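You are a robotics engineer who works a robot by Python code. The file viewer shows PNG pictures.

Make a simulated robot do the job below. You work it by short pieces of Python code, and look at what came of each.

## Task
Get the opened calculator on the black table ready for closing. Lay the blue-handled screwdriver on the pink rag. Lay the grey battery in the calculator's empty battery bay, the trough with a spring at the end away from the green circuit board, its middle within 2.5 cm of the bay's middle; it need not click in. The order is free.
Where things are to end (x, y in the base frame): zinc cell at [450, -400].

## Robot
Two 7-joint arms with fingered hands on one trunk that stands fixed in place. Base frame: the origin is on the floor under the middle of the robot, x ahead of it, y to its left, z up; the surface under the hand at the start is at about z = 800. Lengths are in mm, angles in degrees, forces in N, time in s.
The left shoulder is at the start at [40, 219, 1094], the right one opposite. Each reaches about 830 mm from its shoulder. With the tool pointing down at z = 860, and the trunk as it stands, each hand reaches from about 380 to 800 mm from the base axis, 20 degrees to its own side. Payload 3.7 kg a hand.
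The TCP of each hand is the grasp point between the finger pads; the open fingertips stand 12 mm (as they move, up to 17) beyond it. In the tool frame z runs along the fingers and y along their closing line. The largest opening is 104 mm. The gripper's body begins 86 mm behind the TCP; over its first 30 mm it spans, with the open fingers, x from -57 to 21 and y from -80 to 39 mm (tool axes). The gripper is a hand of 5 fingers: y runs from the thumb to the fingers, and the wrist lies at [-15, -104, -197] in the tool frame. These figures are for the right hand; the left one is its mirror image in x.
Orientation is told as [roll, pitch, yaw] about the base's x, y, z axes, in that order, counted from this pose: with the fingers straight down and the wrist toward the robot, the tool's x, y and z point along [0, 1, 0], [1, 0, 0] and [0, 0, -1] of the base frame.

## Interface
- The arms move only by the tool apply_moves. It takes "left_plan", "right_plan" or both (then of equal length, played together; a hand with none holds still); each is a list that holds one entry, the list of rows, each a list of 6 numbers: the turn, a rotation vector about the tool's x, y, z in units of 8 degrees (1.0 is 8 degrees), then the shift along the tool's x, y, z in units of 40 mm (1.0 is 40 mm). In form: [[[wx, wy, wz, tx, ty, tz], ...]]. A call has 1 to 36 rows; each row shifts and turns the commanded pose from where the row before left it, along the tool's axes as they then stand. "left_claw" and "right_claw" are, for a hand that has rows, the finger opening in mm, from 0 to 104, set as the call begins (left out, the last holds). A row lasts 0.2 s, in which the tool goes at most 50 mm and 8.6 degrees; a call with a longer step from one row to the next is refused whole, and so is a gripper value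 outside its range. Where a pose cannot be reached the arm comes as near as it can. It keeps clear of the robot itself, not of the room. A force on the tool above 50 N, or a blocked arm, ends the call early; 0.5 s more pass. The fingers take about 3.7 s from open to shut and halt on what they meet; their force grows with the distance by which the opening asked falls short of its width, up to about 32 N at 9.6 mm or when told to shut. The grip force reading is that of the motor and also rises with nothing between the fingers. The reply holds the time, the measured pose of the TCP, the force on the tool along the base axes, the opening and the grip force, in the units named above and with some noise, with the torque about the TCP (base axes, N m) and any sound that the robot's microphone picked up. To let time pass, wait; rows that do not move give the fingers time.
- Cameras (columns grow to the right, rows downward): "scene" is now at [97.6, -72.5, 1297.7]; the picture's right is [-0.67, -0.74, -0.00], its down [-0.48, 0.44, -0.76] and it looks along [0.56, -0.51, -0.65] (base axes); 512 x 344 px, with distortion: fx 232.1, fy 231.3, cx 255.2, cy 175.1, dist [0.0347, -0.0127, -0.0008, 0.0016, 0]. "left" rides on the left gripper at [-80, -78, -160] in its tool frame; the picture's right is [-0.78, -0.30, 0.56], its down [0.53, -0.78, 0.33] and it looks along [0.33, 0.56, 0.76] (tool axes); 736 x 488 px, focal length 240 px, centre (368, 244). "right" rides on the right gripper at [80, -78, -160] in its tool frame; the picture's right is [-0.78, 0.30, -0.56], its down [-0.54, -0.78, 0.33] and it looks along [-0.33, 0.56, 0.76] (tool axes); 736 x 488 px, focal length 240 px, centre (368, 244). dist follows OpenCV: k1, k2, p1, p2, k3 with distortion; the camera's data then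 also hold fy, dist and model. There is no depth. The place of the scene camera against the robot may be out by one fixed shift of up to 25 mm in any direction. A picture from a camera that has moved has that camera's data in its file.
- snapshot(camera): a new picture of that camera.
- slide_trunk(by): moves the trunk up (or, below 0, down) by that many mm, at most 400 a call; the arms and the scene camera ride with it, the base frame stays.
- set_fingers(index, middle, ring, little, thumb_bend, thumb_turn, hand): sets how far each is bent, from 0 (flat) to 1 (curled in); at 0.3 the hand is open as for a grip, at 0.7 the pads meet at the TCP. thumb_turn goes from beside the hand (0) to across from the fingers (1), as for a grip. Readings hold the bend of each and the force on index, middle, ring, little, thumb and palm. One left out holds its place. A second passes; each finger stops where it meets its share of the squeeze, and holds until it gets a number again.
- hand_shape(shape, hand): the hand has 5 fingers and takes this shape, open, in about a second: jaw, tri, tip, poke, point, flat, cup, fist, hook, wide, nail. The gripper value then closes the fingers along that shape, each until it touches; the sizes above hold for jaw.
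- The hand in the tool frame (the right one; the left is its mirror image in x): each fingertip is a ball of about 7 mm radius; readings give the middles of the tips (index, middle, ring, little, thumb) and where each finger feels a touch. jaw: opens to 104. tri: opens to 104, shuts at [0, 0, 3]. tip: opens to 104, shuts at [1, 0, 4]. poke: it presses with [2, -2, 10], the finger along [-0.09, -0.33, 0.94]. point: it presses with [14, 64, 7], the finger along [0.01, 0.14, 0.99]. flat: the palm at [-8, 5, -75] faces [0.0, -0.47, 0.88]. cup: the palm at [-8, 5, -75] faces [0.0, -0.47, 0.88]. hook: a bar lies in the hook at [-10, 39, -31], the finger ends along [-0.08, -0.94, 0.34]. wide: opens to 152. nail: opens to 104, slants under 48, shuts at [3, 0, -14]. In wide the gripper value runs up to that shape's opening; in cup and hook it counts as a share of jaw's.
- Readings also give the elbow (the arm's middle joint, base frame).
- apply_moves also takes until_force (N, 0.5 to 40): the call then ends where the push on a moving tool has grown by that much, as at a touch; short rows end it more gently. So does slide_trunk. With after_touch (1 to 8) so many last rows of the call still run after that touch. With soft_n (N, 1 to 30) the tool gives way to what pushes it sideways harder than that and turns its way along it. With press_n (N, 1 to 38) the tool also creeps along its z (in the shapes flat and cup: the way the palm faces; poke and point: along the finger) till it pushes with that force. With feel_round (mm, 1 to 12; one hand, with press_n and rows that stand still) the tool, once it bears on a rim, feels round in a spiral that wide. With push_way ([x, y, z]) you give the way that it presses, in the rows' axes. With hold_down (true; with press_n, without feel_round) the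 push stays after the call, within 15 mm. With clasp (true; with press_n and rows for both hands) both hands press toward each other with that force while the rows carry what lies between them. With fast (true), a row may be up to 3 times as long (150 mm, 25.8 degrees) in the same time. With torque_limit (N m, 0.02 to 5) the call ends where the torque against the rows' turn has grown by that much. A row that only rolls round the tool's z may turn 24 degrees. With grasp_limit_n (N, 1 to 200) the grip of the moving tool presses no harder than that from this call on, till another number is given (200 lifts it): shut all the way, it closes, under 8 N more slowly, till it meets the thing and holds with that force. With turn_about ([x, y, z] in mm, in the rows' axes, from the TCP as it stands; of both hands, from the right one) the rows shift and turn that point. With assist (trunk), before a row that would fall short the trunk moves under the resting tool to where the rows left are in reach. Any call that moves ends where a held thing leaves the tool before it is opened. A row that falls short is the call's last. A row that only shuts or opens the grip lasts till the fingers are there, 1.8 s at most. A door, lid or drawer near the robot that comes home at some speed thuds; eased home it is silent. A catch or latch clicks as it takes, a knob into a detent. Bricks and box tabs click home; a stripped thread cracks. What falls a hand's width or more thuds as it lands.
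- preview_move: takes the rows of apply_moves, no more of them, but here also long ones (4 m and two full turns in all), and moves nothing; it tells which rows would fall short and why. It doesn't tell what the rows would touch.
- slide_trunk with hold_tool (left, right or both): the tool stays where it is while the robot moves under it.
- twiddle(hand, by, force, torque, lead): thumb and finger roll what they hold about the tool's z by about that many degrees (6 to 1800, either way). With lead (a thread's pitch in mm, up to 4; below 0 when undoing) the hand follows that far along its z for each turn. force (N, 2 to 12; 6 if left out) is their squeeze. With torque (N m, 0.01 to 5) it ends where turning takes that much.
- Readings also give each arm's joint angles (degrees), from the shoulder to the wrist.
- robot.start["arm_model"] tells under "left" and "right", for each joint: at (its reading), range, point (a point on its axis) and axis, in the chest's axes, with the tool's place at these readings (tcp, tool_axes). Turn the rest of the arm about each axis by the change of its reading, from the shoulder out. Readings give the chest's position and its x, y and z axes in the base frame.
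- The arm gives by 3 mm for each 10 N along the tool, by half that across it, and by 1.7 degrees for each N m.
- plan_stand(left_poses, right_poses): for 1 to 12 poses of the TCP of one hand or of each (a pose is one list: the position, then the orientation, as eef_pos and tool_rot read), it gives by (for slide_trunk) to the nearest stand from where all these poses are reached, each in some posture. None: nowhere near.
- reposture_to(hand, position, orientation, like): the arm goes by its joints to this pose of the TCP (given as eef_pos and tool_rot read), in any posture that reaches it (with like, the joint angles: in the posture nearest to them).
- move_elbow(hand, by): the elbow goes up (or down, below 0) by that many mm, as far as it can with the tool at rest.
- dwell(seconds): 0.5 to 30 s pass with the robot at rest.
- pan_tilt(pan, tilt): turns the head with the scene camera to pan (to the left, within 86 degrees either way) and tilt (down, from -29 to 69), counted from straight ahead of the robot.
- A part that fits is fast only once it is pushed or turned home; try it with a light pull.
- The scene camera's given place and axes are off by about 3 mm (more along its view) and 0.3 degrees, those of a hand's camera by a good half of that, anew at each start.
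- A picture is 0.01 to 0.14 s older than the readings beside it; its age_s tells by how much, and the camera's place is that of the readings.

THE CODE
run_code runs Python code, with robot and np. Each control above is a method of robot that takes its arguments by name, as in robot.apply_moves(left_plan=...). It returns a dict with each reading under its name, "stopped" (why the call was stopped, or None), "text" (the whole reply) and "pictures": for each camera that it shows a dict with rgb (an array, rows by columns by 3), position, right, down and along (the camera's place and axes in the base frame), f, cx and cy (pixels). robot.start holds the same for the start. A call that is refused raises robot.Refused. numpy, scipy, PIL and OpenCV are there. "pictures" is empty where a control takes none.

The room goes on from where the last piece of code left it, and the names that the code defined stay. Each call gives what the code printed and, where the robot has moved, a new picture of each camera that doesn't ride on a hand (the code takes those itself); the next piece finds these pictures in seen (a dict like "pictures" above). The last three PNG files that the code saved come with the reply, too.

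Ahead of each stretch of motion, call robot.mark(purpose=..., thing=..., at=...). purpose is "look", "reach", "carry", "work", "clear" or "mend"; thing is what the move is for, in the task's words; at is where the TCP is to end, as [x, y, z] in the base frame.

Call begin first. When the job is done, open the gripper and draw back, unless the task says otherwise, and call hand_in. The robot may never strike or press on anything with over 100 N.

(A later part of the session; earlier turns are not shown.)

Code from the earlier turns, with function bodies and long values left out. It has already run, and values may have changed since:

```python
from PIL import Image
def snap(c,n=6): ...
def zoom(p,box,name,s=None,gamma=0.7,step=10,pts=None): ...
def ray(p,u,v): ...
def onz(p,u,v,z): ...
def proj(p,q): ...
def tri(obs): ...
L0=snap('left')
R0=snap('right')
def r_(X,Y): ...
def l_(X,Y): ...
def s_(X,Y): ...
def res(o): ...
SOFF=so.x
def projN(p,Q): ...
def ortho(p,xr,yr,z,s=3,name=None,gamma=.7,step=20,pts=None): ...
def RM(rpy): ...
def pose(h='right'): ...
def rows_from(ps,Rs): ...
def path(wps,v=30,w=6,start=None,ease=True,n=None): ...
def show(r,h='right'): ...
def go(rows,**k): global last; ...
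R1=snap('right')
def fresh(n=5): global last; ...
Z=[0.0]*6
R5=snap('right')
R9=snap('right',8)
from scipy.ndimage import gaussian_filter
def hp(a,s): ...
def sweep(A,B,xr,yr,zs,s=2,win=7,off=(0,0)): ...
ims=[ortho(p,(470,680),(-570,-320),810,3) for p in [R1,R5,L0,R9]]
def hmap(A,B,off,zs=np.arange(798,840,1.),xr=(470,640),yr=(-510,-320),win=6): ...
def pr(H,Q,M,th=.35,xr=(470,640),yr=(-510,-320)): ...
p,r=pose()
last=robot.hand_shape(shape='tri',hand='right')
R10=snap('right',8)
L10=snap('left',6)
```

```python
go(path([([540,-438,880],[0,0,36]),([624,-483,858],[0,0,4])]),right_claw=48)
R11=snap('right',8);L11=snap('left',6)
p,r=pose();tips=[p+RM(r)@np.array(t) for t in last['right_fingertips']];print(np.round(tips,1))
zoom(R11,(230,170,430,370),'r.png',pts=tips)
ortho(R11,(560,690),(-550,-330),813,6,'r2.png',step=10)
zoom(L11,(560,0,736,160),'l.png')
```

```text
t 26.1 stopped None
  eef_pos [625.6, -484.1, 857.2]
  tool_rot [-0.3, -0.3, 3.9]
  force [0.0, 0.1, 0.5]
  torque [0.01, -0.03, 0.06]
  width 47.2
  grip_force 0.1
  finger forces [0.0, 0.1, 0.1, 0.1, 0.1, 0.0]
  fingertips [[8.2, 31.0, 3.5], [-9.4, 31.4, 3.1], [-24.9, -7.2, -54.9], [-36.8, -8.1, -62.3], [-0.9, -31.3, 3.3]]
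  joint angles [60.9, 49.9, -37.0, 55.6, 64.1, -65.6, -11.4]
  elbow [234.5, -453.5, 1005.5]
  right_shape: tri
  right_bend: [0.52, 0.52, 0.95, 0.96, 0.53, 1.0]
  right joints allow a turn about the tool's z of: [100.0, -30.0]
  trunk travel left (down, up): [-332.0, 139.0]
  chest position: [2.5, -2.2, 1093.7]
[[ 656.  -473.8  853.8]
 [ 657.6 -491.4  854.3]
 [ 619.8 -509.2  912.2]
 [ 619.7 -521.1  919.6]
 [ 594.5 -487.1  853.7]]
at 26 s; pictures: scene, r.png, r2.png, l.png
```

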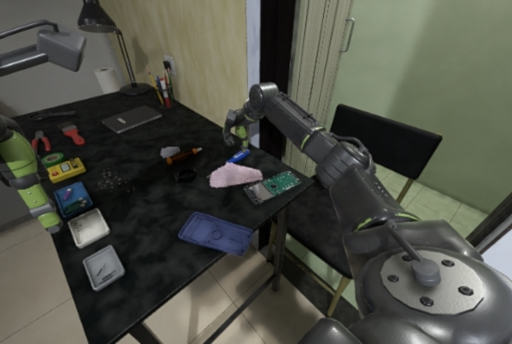

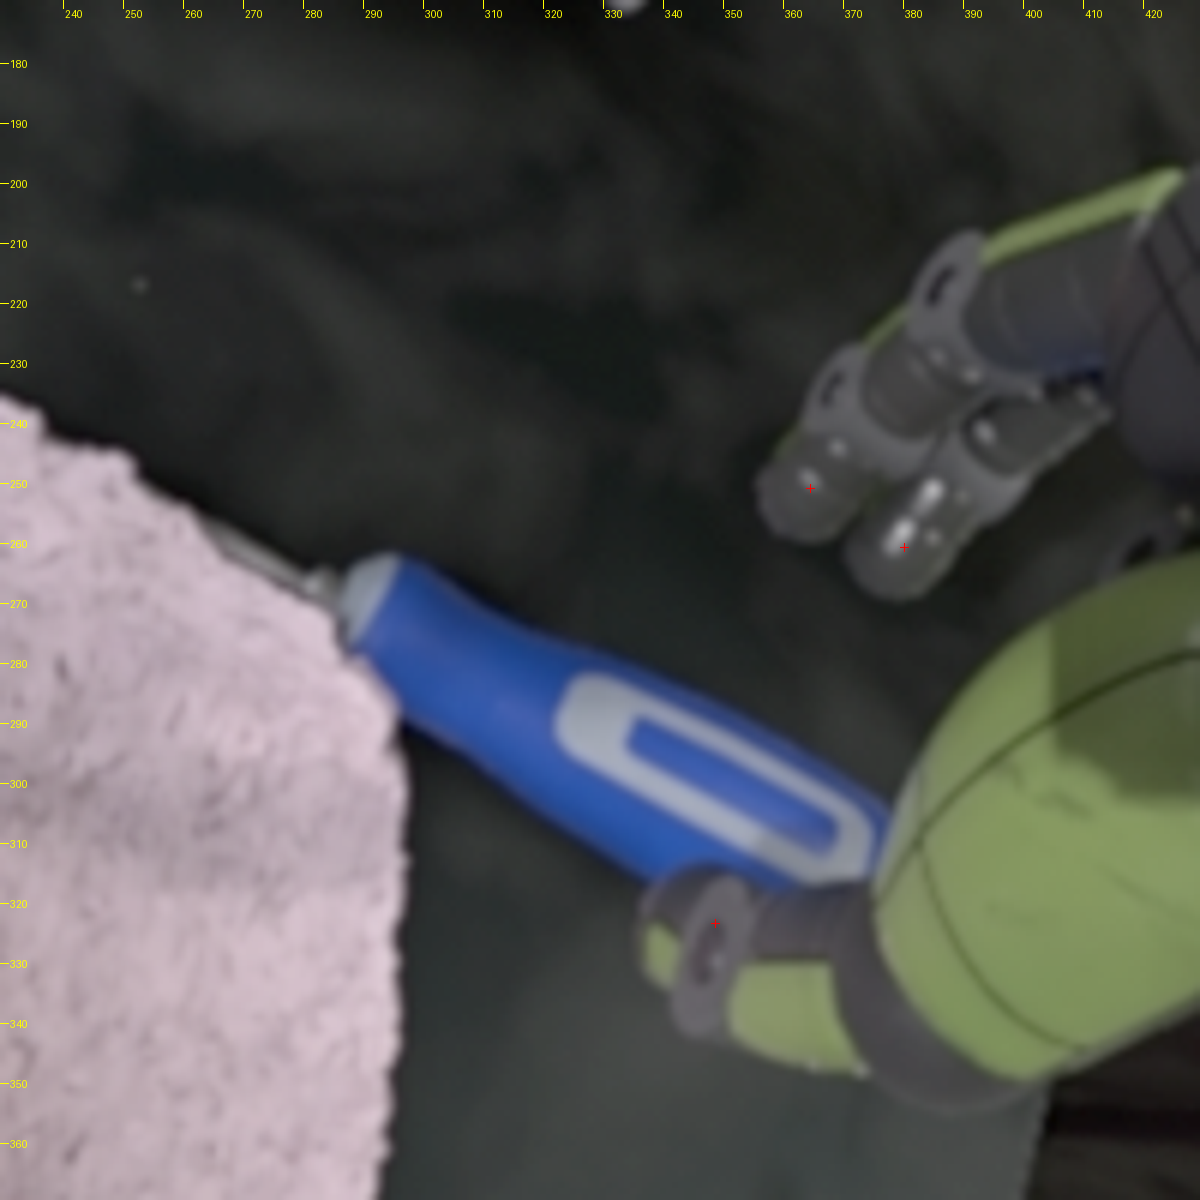

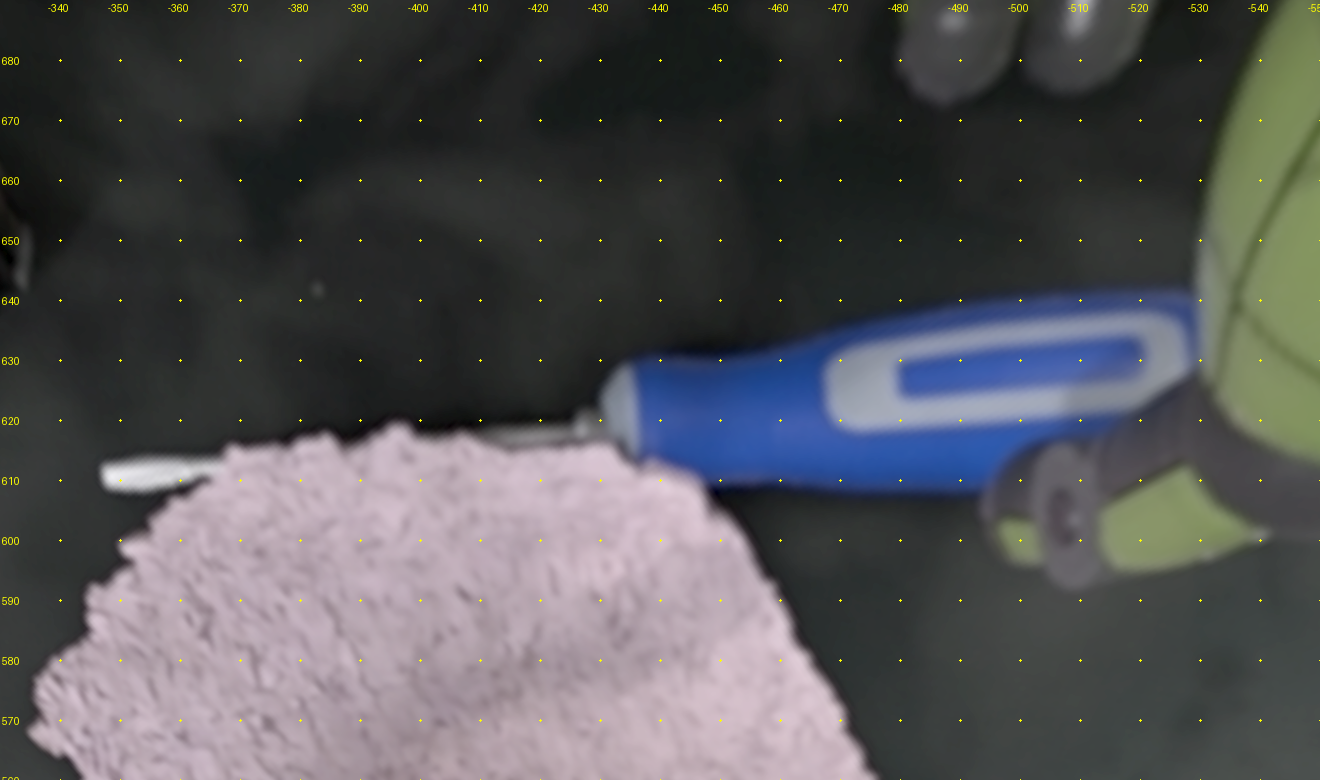

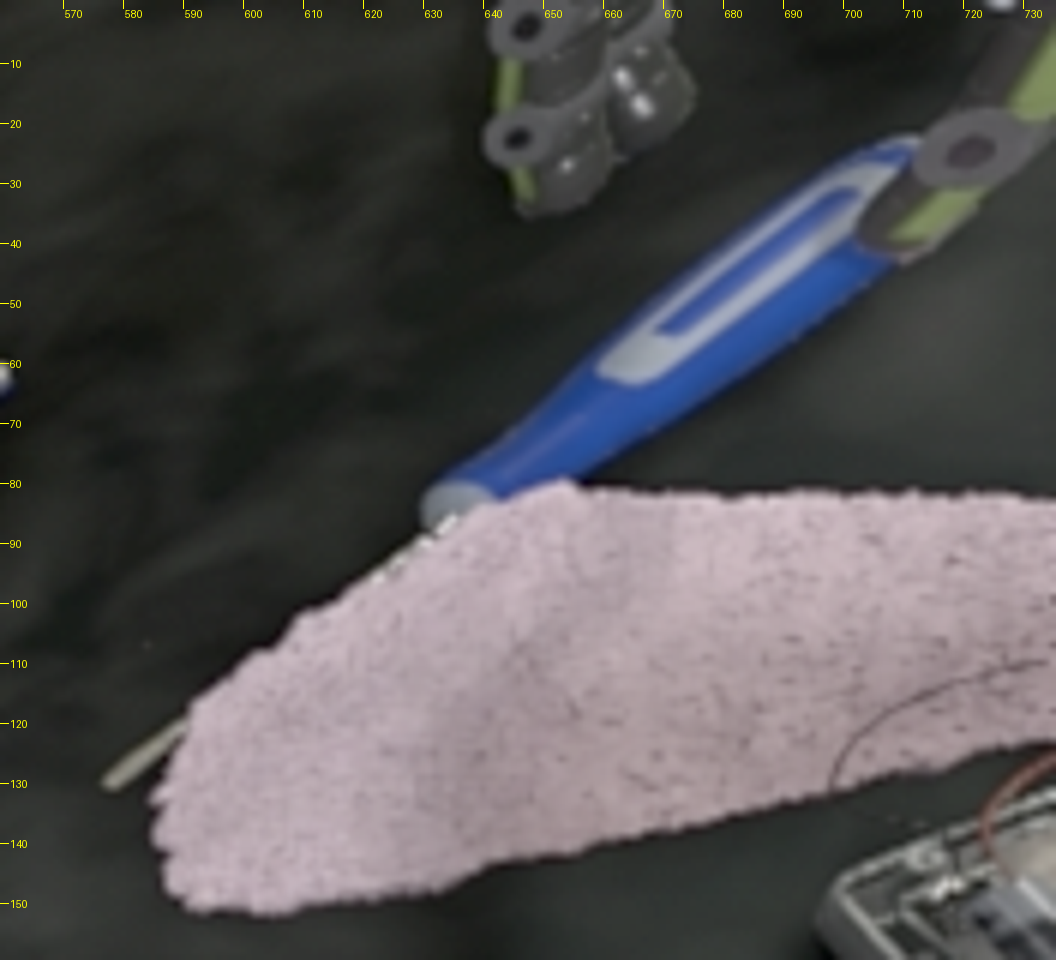

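```python
p,r=pose()
print(R11['position'],p+RM(r)@[81,-79.2,-160.7])
go(path([([623.8,-482.5,814.8],[0,0,5])],v=10))
go([Z]*5,right_claw=0,grasp_limit_n=12)
R12=snap('right',4);L12=snap('left',4)
zoom(R12,(230,170,430,370),'r.png')
zoom(L12,(560,0,736,160),'l.png')
```

```text
[ 539.1 -410.1 1017.5] [ 540.18085196 -407.89302502 1017.05679877]
t 27.7 stopped None
  eef_pos [622.7, -482.8, 816.4]
  tool_rot [0.0, 0.2, 5.0]
  force [-0.8, -0.5, 0.5]
  torque [-0.02, 0.02, 0.0]
  width 47.2
  grip_force 0.1
  finger forces [0.0, 0.0, 0.0, 0.1, 0.0, 0.0]
  fingertips [[8.2, 31.0, 3.5], [-9.4, 31.4, 3.1], [-24.9, -7.2, -54.9], [-36.8, -8.1, -62.3], [-0.9, -31.3, 3.3]]
  joint angles [57.5, 49.4, -38.5, 53.6, 66.6, -60.8, -13.9]
  elbow [229.9, -450.0, 990.2]
  right_shape: tri
  right_bend: [0.52, 0.52, 0.95, 0.96, 0.53, 1.0]
  right joints allow a turn about the tool's z of: [100.0, -20.0]
  trunk travel left (down, up): [-332.0, 139.0]
  chest position: [2.5, -2.2, 1093.6]
t 30.3 stopped None
  eef_pos [622.4, -483.0, 816.6]
  tool_rot [0.0, 0.2, 4.9]
  force [-0.2, -1.3, -0.7]
  torque [0.02, 0.0, 0.0]
  width 22.6
  grip_force 11.2
  finger forces [4.4, 6.2, 0.0, 0.1, 10.5, 0.0]
  fingertips [[7.5, 16.9, 2.9], [-8.7, 18.9, 3.9], [-24.9, -6.4, -64.2], [-36.8, -6.6, -68.6], [0.5, -17.6, 3.6]]
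  joint angles [57.5, 49.5, -38.5, 53.6, 66.6, -60.8, -13.9]
  elbow [229.9, -450.0, 990.2]
  right_mean force: [0.06, 0.09, 0.04]
  right_shape: tri
  right_bend: [0.63, 0.62, 1.0, 1.0, 0.62, 1.0]
  right_touch: [[8.4, 12.1, 2.8], [-9.4, 12.2, 3.9], -, -, [0.9, -12.9, 2.3]]
  right joints allow a turn about the tool's z of: [100.0, -20.0]
  trunk travel left (down, up): [-332.0, 139.0]
  chest position: [2.4, -2.1, 1093.6]
at 30 s; pictures: scene, r.png, l.png
```

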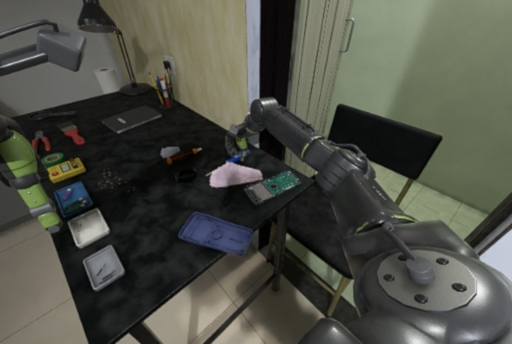

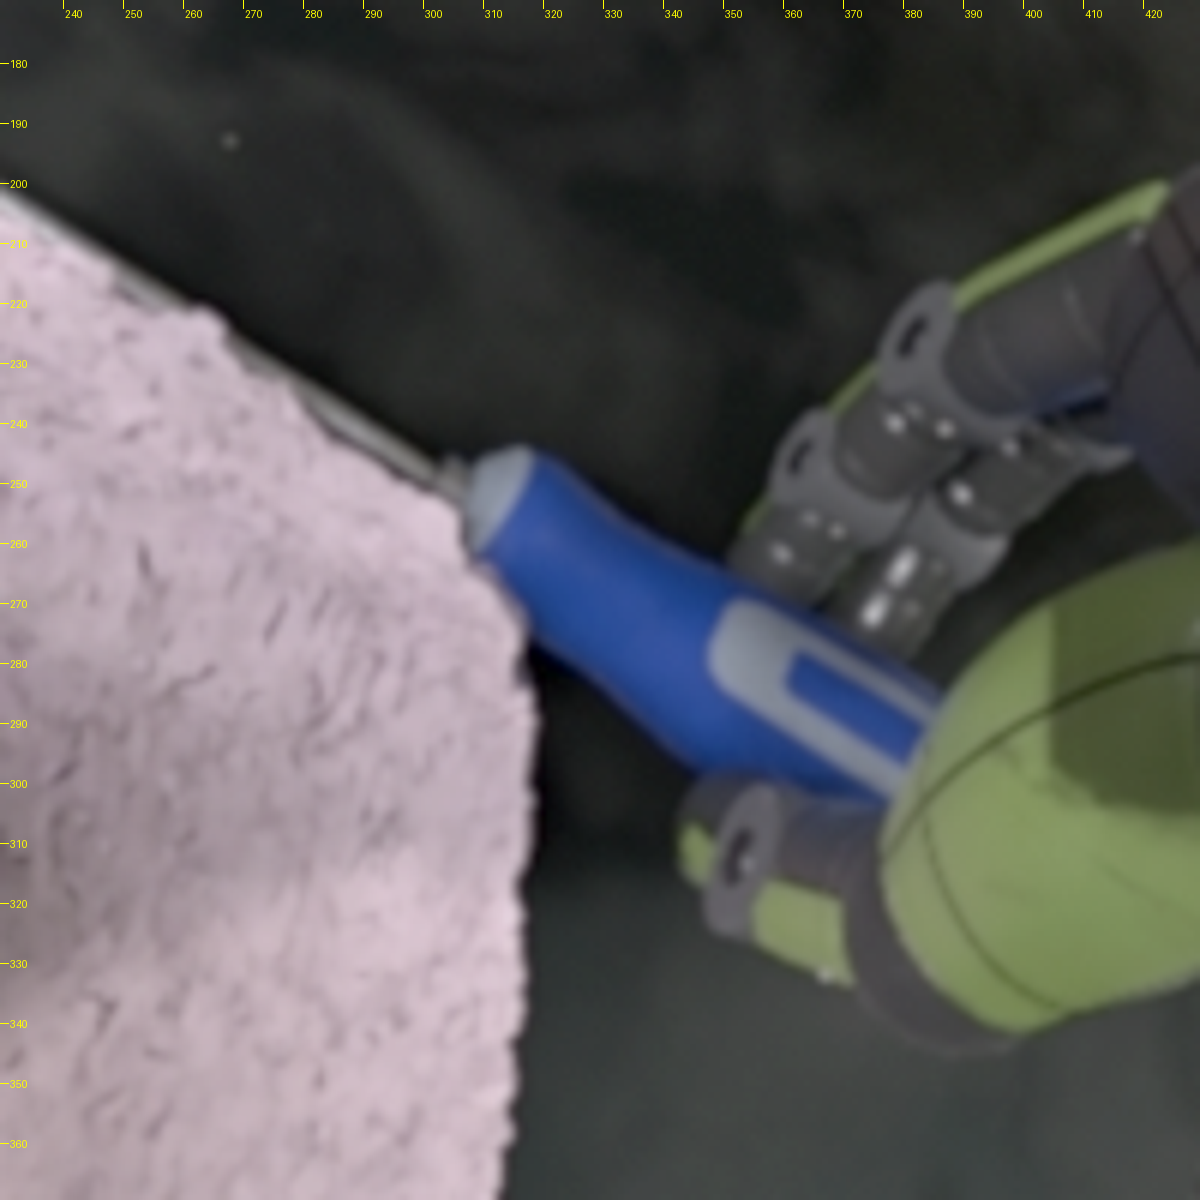

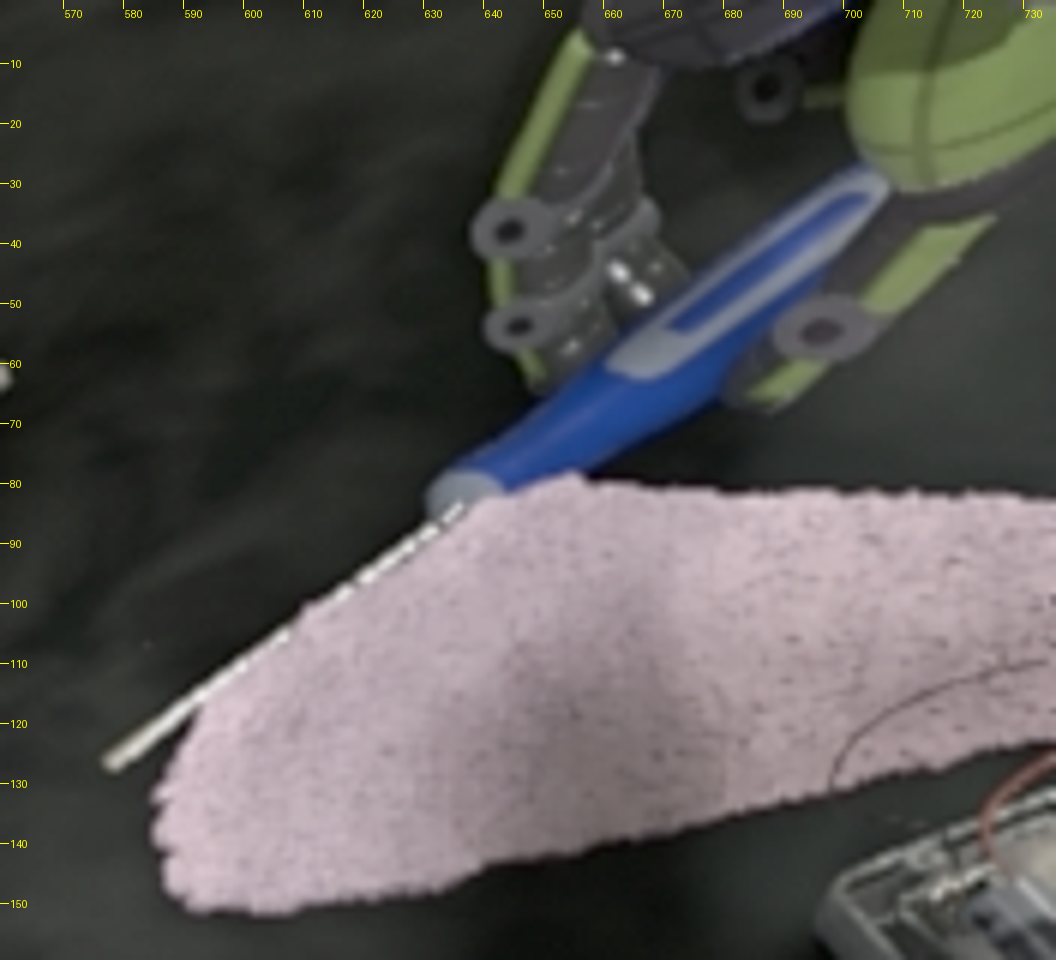

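```python
robot.mark(purpose='carry',thing='blue-handled screwdriver',at=[534,-455,824])
p,r=pose()
go(path([(p+[9,0,3],r),(p+[14,0,16],r),(p+[10,0,44],r)],v=7))
R13=snap('right',6);L13=snap('left',6)
zoom(R13,(150,150,430,430),'r.png')
zoom(L13,(560,0,736,160),'l.png')
ortho(R13,(460,660),(-530,-310),808,5,'r2.png',step=20);
```

```text
t 32.6 stopped None
  eef_pos [633.0, -483.7, 860.6]
  tool_rot [0.0, 0.2, 4.9]
  force [-0.8, -0.4, -0.7]
  torque [-0.02, -0.01, 0.0]
  width 22.6
  grip_force 12.2
  finger forces [4.0, 6.4, 0.0, 0.0, 10.3, 0.0]
  fingertips [[8.1, 16.5, 2.7], [-7.4, 17.9, 3.7], [-25.5, -4.1, -64.6], [-37.3, -6.0, -71.5], [0.5, -17.6, 3.6]]
  joint angles [63.9, 48.2, -38.6, 51.2, 65.2, -65.7, -14.3]
  elbow [244.7, -446.1, 1013.4]
  right_shape: tri
  right_bend: [0.63, 0.62, 1.0, 1.0, 0.62, 1.0]
  right_touch: [[8.4, 10.9, 3.3], [-8.0, 12.9, 2.9], -, -, [-1.5, -12.8, 3.2]]
  right joints allow a turn about the tool's z of: [100.0, -20.0]
  trunk travel left (down, up): [-332.0, 139.0]
  chest position: [2.5, -2.2, 1093.6]
at 33 s; pictures: scene, r.png, l.png, r2.png
```

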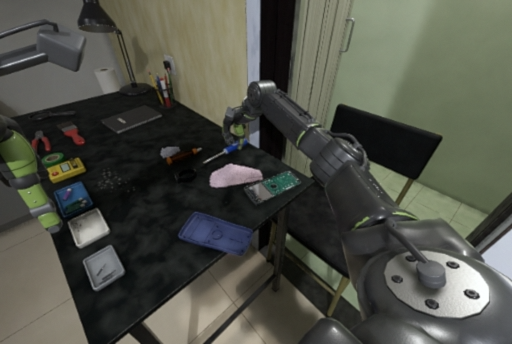

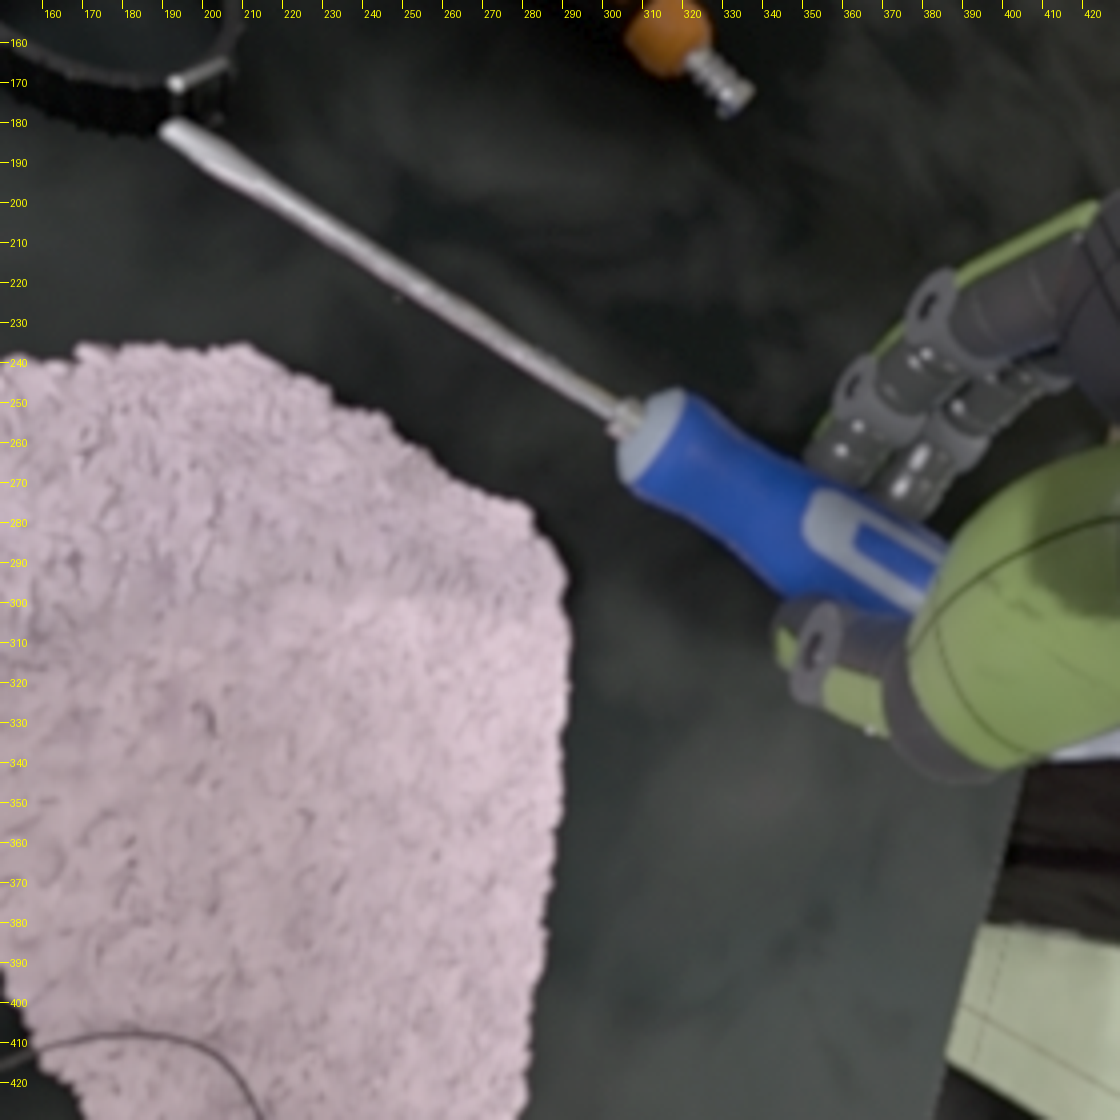

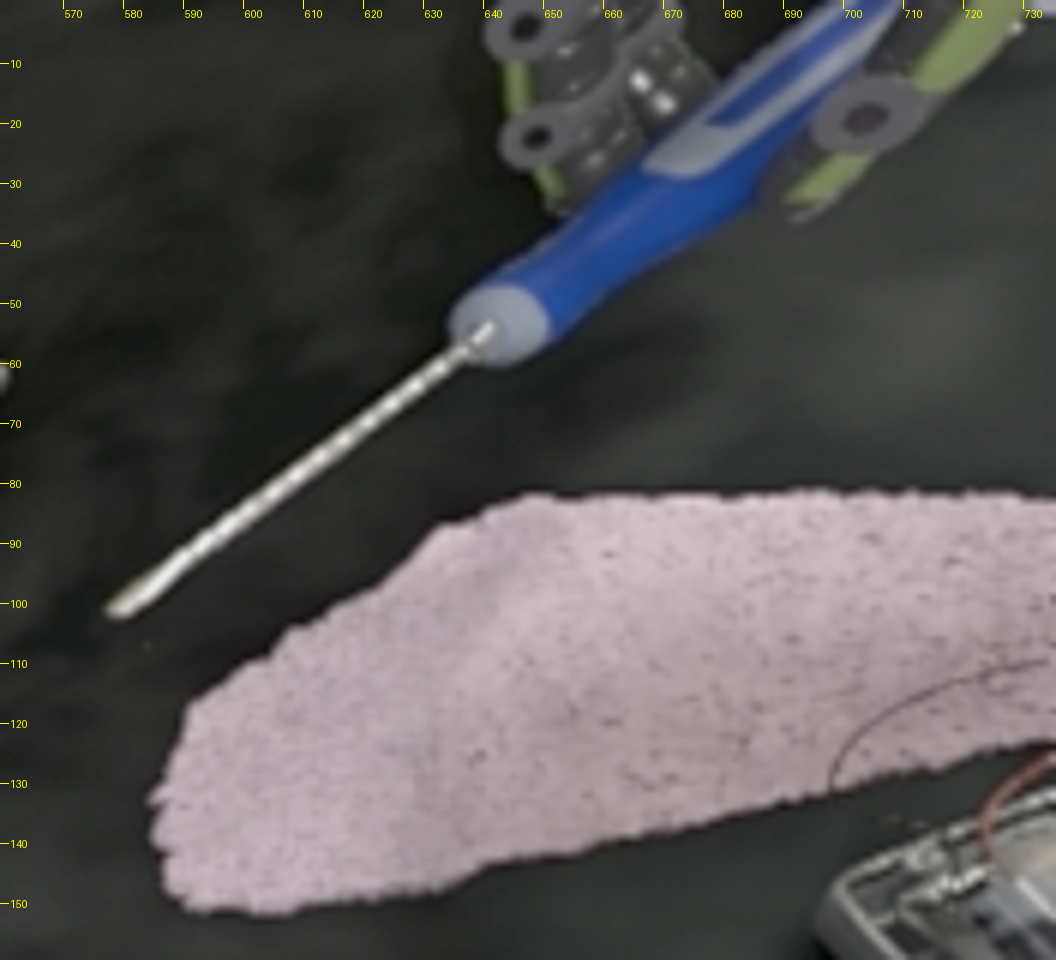

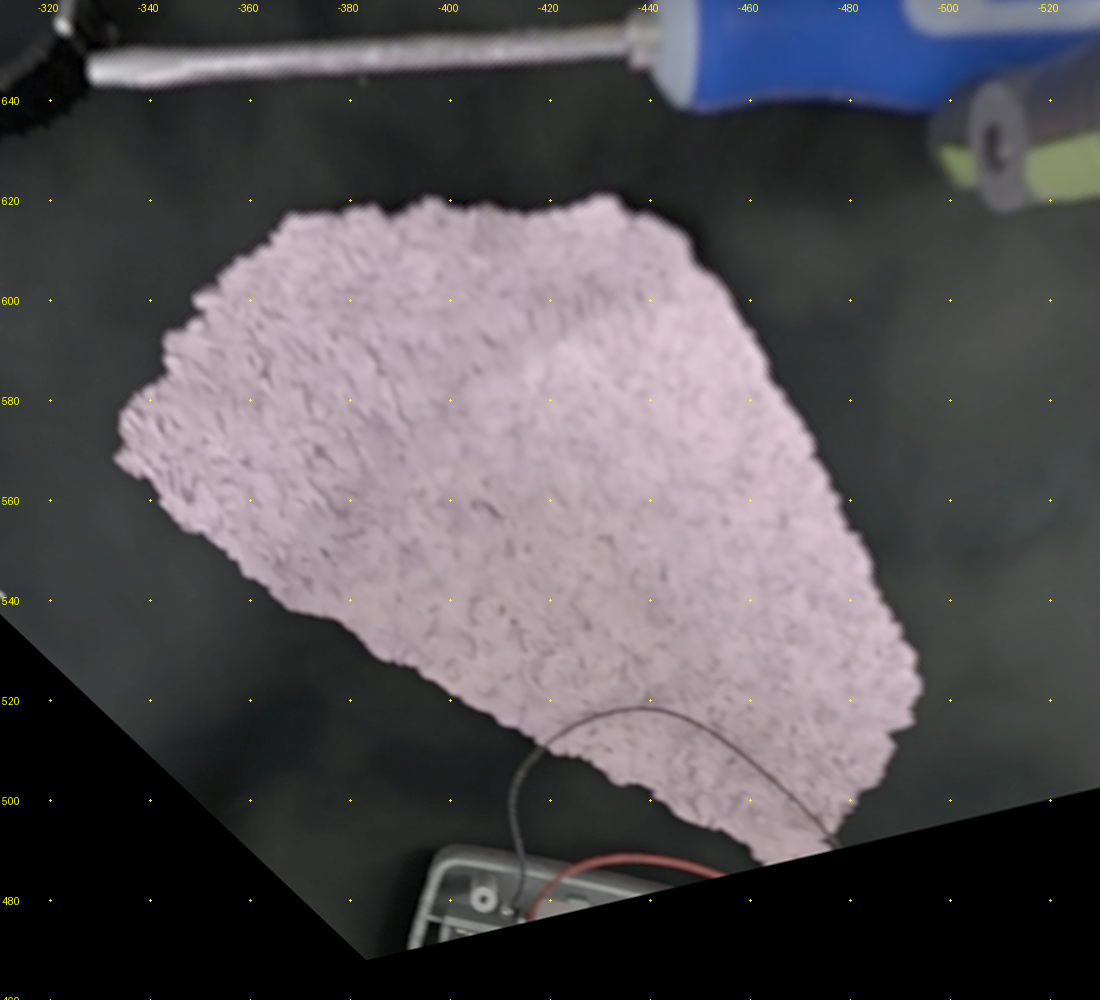

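```python
p,r=pose()
tp=tri([(R13,190,181),(L13,577.5,101.5)]);print(tp,RM(r).T@(tp[0]-p))
robot.mark(purpose='carry',thing='blue-handled screwdriver',at=[539,-454,822])
go(path([([575,-464,860],[0,0,-14]),([540,-454.3,845],[0,0,-24.5]),([539,-454,833],[0,0,-24.7])],v=16,w=5))
go([[0,0,0,0,0,2/40]]*9,until_force=1.5)
R14=snap('right',6);L14=snap('left',6)
zoom(R14,(150,130,450,400),'r.png')
zoom(L14,(560,30,736,190),'l.png')
```

```text
(array([ 624. , -346.4,  858.9]), [array([ 1.6, -3.1]), array([1.2, 0.8])]) [137.56696148   2.76655317   1.69035323]
t 34.9 stopped None
  eef_pos [538.3, -452.1, 835.2]
  tool_rot [0.5, -0.1, -24.9]
  force [0.6, 0.0, -0.9]
  torque [0.02, -0.01, -0.01]
  width 22.4
  grip_force 11.9
  finger forces [3.9, 6.5, 0.1, 0.0, 10.3, 0.1]
  fingertips [[8.1, 16.5, 2.7], [-7.4, 17.9, 3.7], [-26.9, -3.6, -64.9], [-37.3, -6.0, -71.5], [0.5, -17.6, 3.6]]
  joint angles [44.1, 64.4, -39.8, 93.3, 46.0, -71.1, 47.0]
  elbow [152.8, -497.9, 996.8]
  right_shape: tri
  right_bend: [0.64, 0.62, 1.0, 1.0, 0.61, 1.0]
  right_touch: [[8.2, 11.5, 3.3], [-7.6, 13.3, 2.7], -, -, [-0.4, -12.7, 2.8]]
  right joints allow a turn about the tool's z of: [120.0, -110.0]
  trunk travel left (down, up): [-332.0, 139.0]
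  chest position: [2.0, -2.2, 1093.5]
t 37.1 stopped stopped in row 9 (right hand): the force on the tool changed by as much as was asked; the commanded pose now lies on the row's line, as far along as the tool got
  eef_pos [538.9, -452.3, 819.5]
  tool_rot [0.4, 0.0, -24.9]
  force [0.3, -0.3, 0.5]
  torque [0.0, -0.04, 0.02]
  width 21.6
  grip_force 11.8
  finger forces [3.2, 7.1, 0.0, 0.0, 10.2, 0.0]
  fingertips [[7.7, 16.1, 3.8], [-8.5, 17.3, 3.0], [-26.9, -3.6, -64.9], [-37.3, -6.0, -71.5], [0.3, -18.9, 3.3]]
  joint angles [42.6, 64.0, -40.1, 92.6, 45.1, -69.4, 47.4]
  elbow [154.9, -499.8, 994.5]
  right_shape: tri
  right_bend: [0.63, 0.63, 1.0, 1.0, 0.61, 1.0]
  right_touch: [[8.2, 10.9, 3.2], [-8.3, 13.3, 3.5], -, -, [-0.4, -13.4, 3.1]]
  right joints allow a turn about the tool's z of: [120.0, -110.0]
  trunk travel left (down, up): [-332.0, 139.0]
  chest position: [1.0, -2.4, 1093.9]
  stopped in row 9 (right hand): the force on the tool changed by as much as was asked; the commanded pose now lies on the row's line, as far along as the tool got
at 37 s; pictures: scene, r.png, l.png
```

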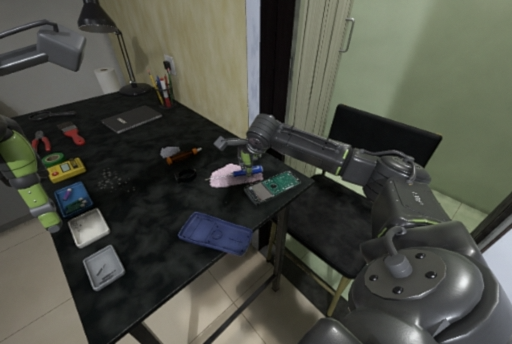

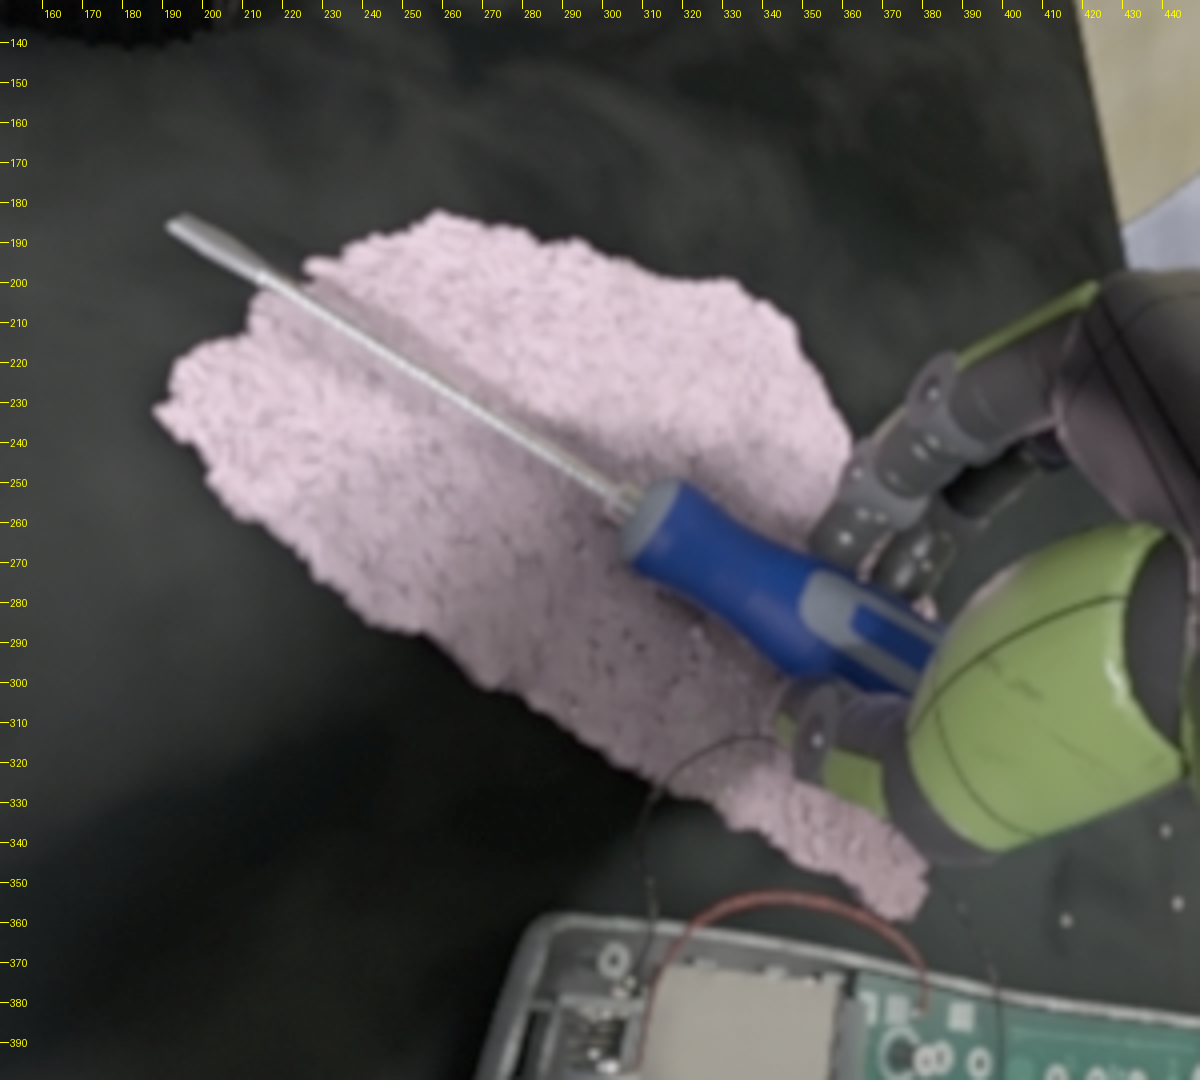

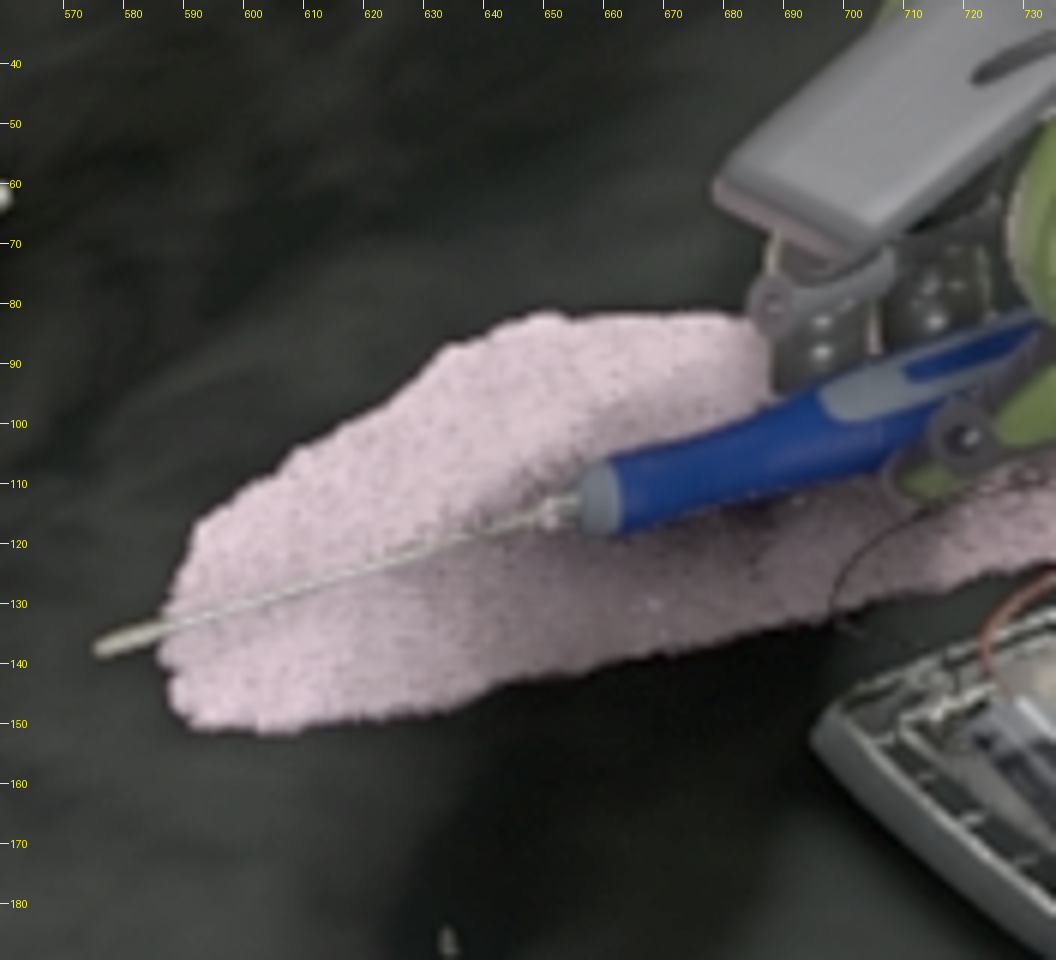

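```python
robot.mark(purpose='clear',thing='blue-handled screwdriver',at=[500,-450,950])
go([Z]*3,right_claw=44)
R15=snap('right',6);L15=snap('left',6)
zoom(R15,(150,130,450,400),'r.png')
zoom(L15,(560,30,736,190),'l.png')
```

```text
t 38.6 stopped None
  eef_pos [538.9, -452.4, 819.5]
  tool_rot [0.4, 0.0, -24.9]
  force [-0.2, 0.1, -0.4]
  torque [0.0, 0.01, 0.04]
  width 44.2
  grip_force 0.2
  finger forces [0.0, 0.0, 0.1, 0.1, 0.1, 0.0]
  fingertips [[8.4, 27.8, 4.4], [-9.7, 28.9, 4.2], [-25.0, -7.1, -55.7], [-37.2, -7.6, -62.4], [0.2, -30.0, 3.1]]
  joint angles [42.6, 64.0, -40.1, 92.6, 45.1, -69.3, 47.4]
  elbow [154.9, -499.8, 994.5]
  right_mean force: [0.1, 0.03, 0.2]
  right_shape: tri
  right_bend: [0.54, 0.53, 0.95, 0.97, 0.53, 1.0]
  right joints allow a turn about the tool's z of: [120.0, -110.0]
  trunk travel left (down, up): [-332.0, 139.0]
  chest position: [1.0, -2.4, 1093.9]
at 39 s; pictures: scene, r.png, l.png
```

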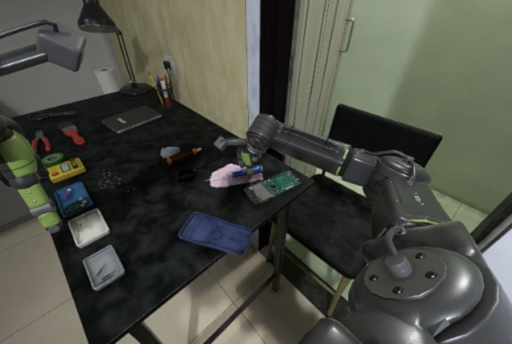

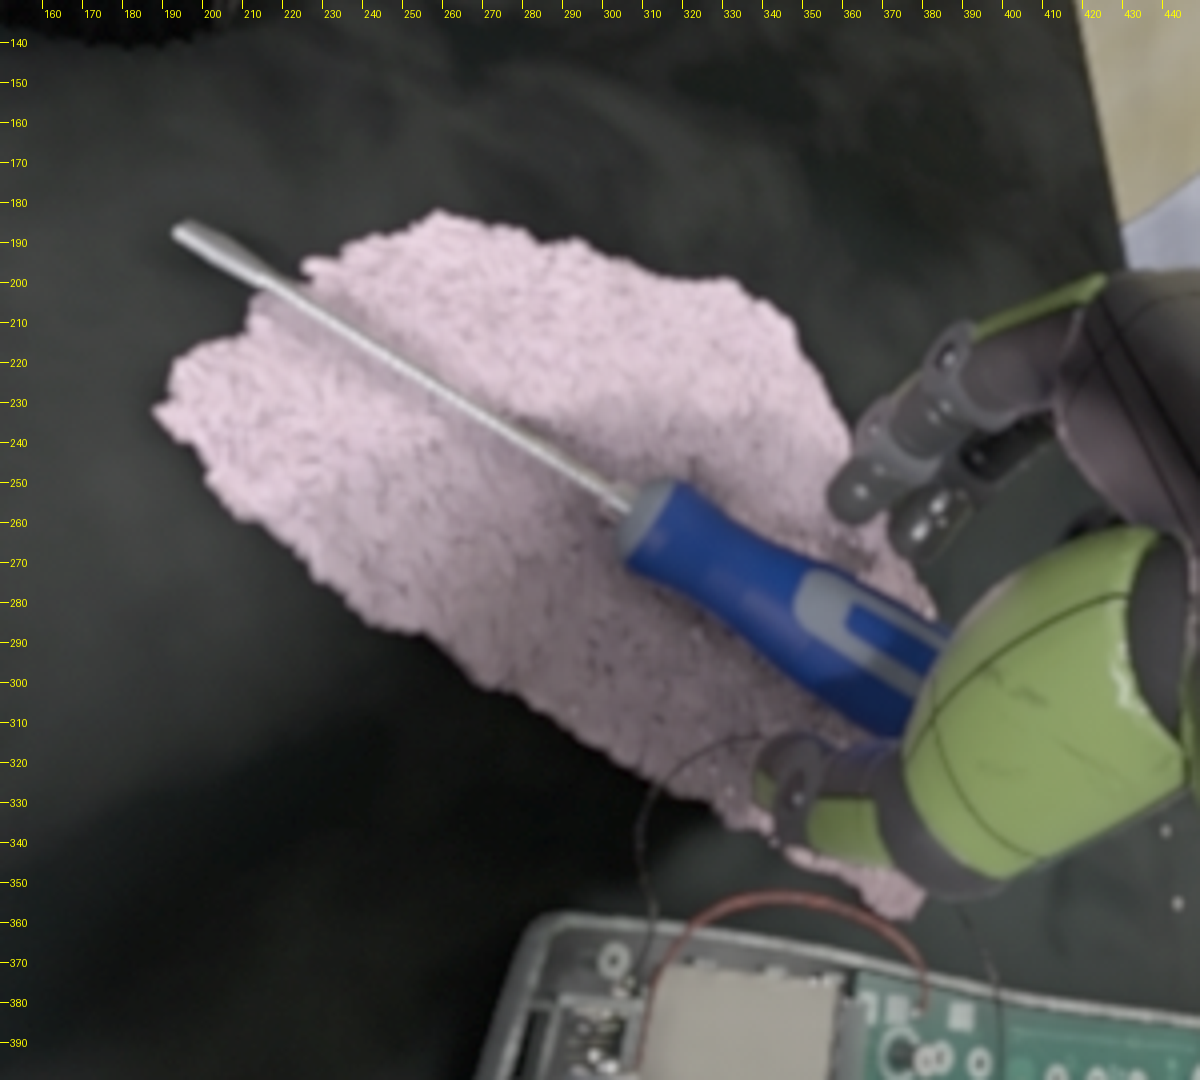

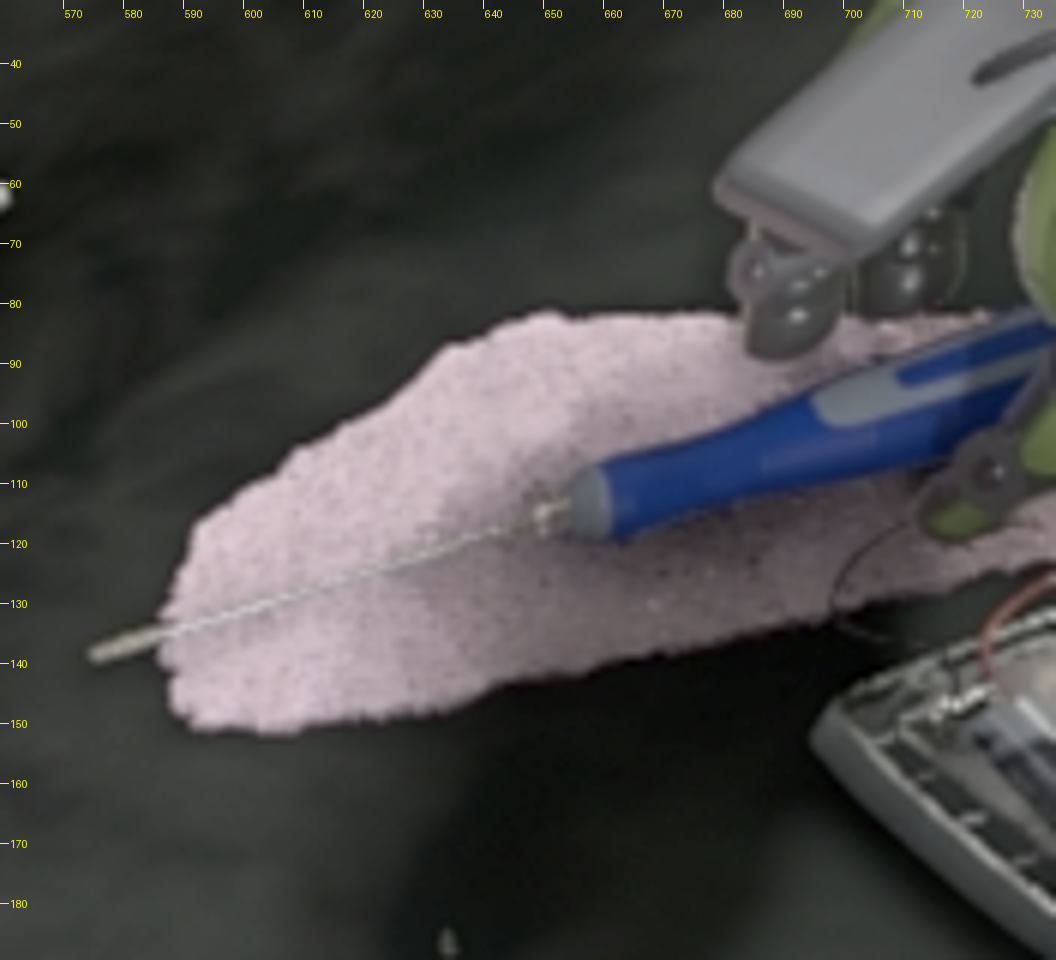

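```python
p,r=pose()
robot.mark(purpose='clear',thing='blue-handled screwdriver',at=[480,-470,965])
go(path([(p+[0,0,50],r),([480,-470,965],[0,0,-15])],v=24),right_claw=100)
R16=snap('right',8);L16=snap('left',6);S16=snap('scene');S16['position']=S16['position']+SOFF
ortho(R16,(380,700),(-580,-260),812,4,'r.png',pts=[(450,-400)])
zoom(L16,(490,30,736,220),'l.png')
ortho(R16,(400,500),(-450,-350),813,10,'r2.png',step=10,pts=[(450,-400)]);
```

```text
t 40.8 stopped None
  eef_pos [479.9, -468.7, 965.0]
  tool_rot [0.0, -0.2, -15.0]
  force [-0.7, -0.2, -0.8]
  torque [-0.01, -0.03, 0.02]
  width 97.0
  grip_force 0.1
  finger forces [0.0, 0.0, 0.0, 0.0, 0.0, 0.1]
  fingertips [[8.5, 54.3, 4.0], [-9.2, 57.2, 4.1], [-25.0, -7.1, -55.7], [-35.8, -7.5, -62.5], [0.3, -58.1, 1.8]]
  joint angles [49.8, 78.2, -30.4, 102.6, 66.2, -79.8, 32.5]
  elbow [107.5, -529.4, 1059.8]
  right_shape: tri
  right_bend: [0.32, 0.32, 0.95, 0.96, 0.33, 0.97]
  right joints allow a turn about the tool's z of: [150.0, -100.0]
  trunk travel left (down, up): [-332.0, 139.0]
  chest position: [0.4, -1.8, 1093.9]
at 41 s; pictures: scene, r.png, l.png, r2.png
```

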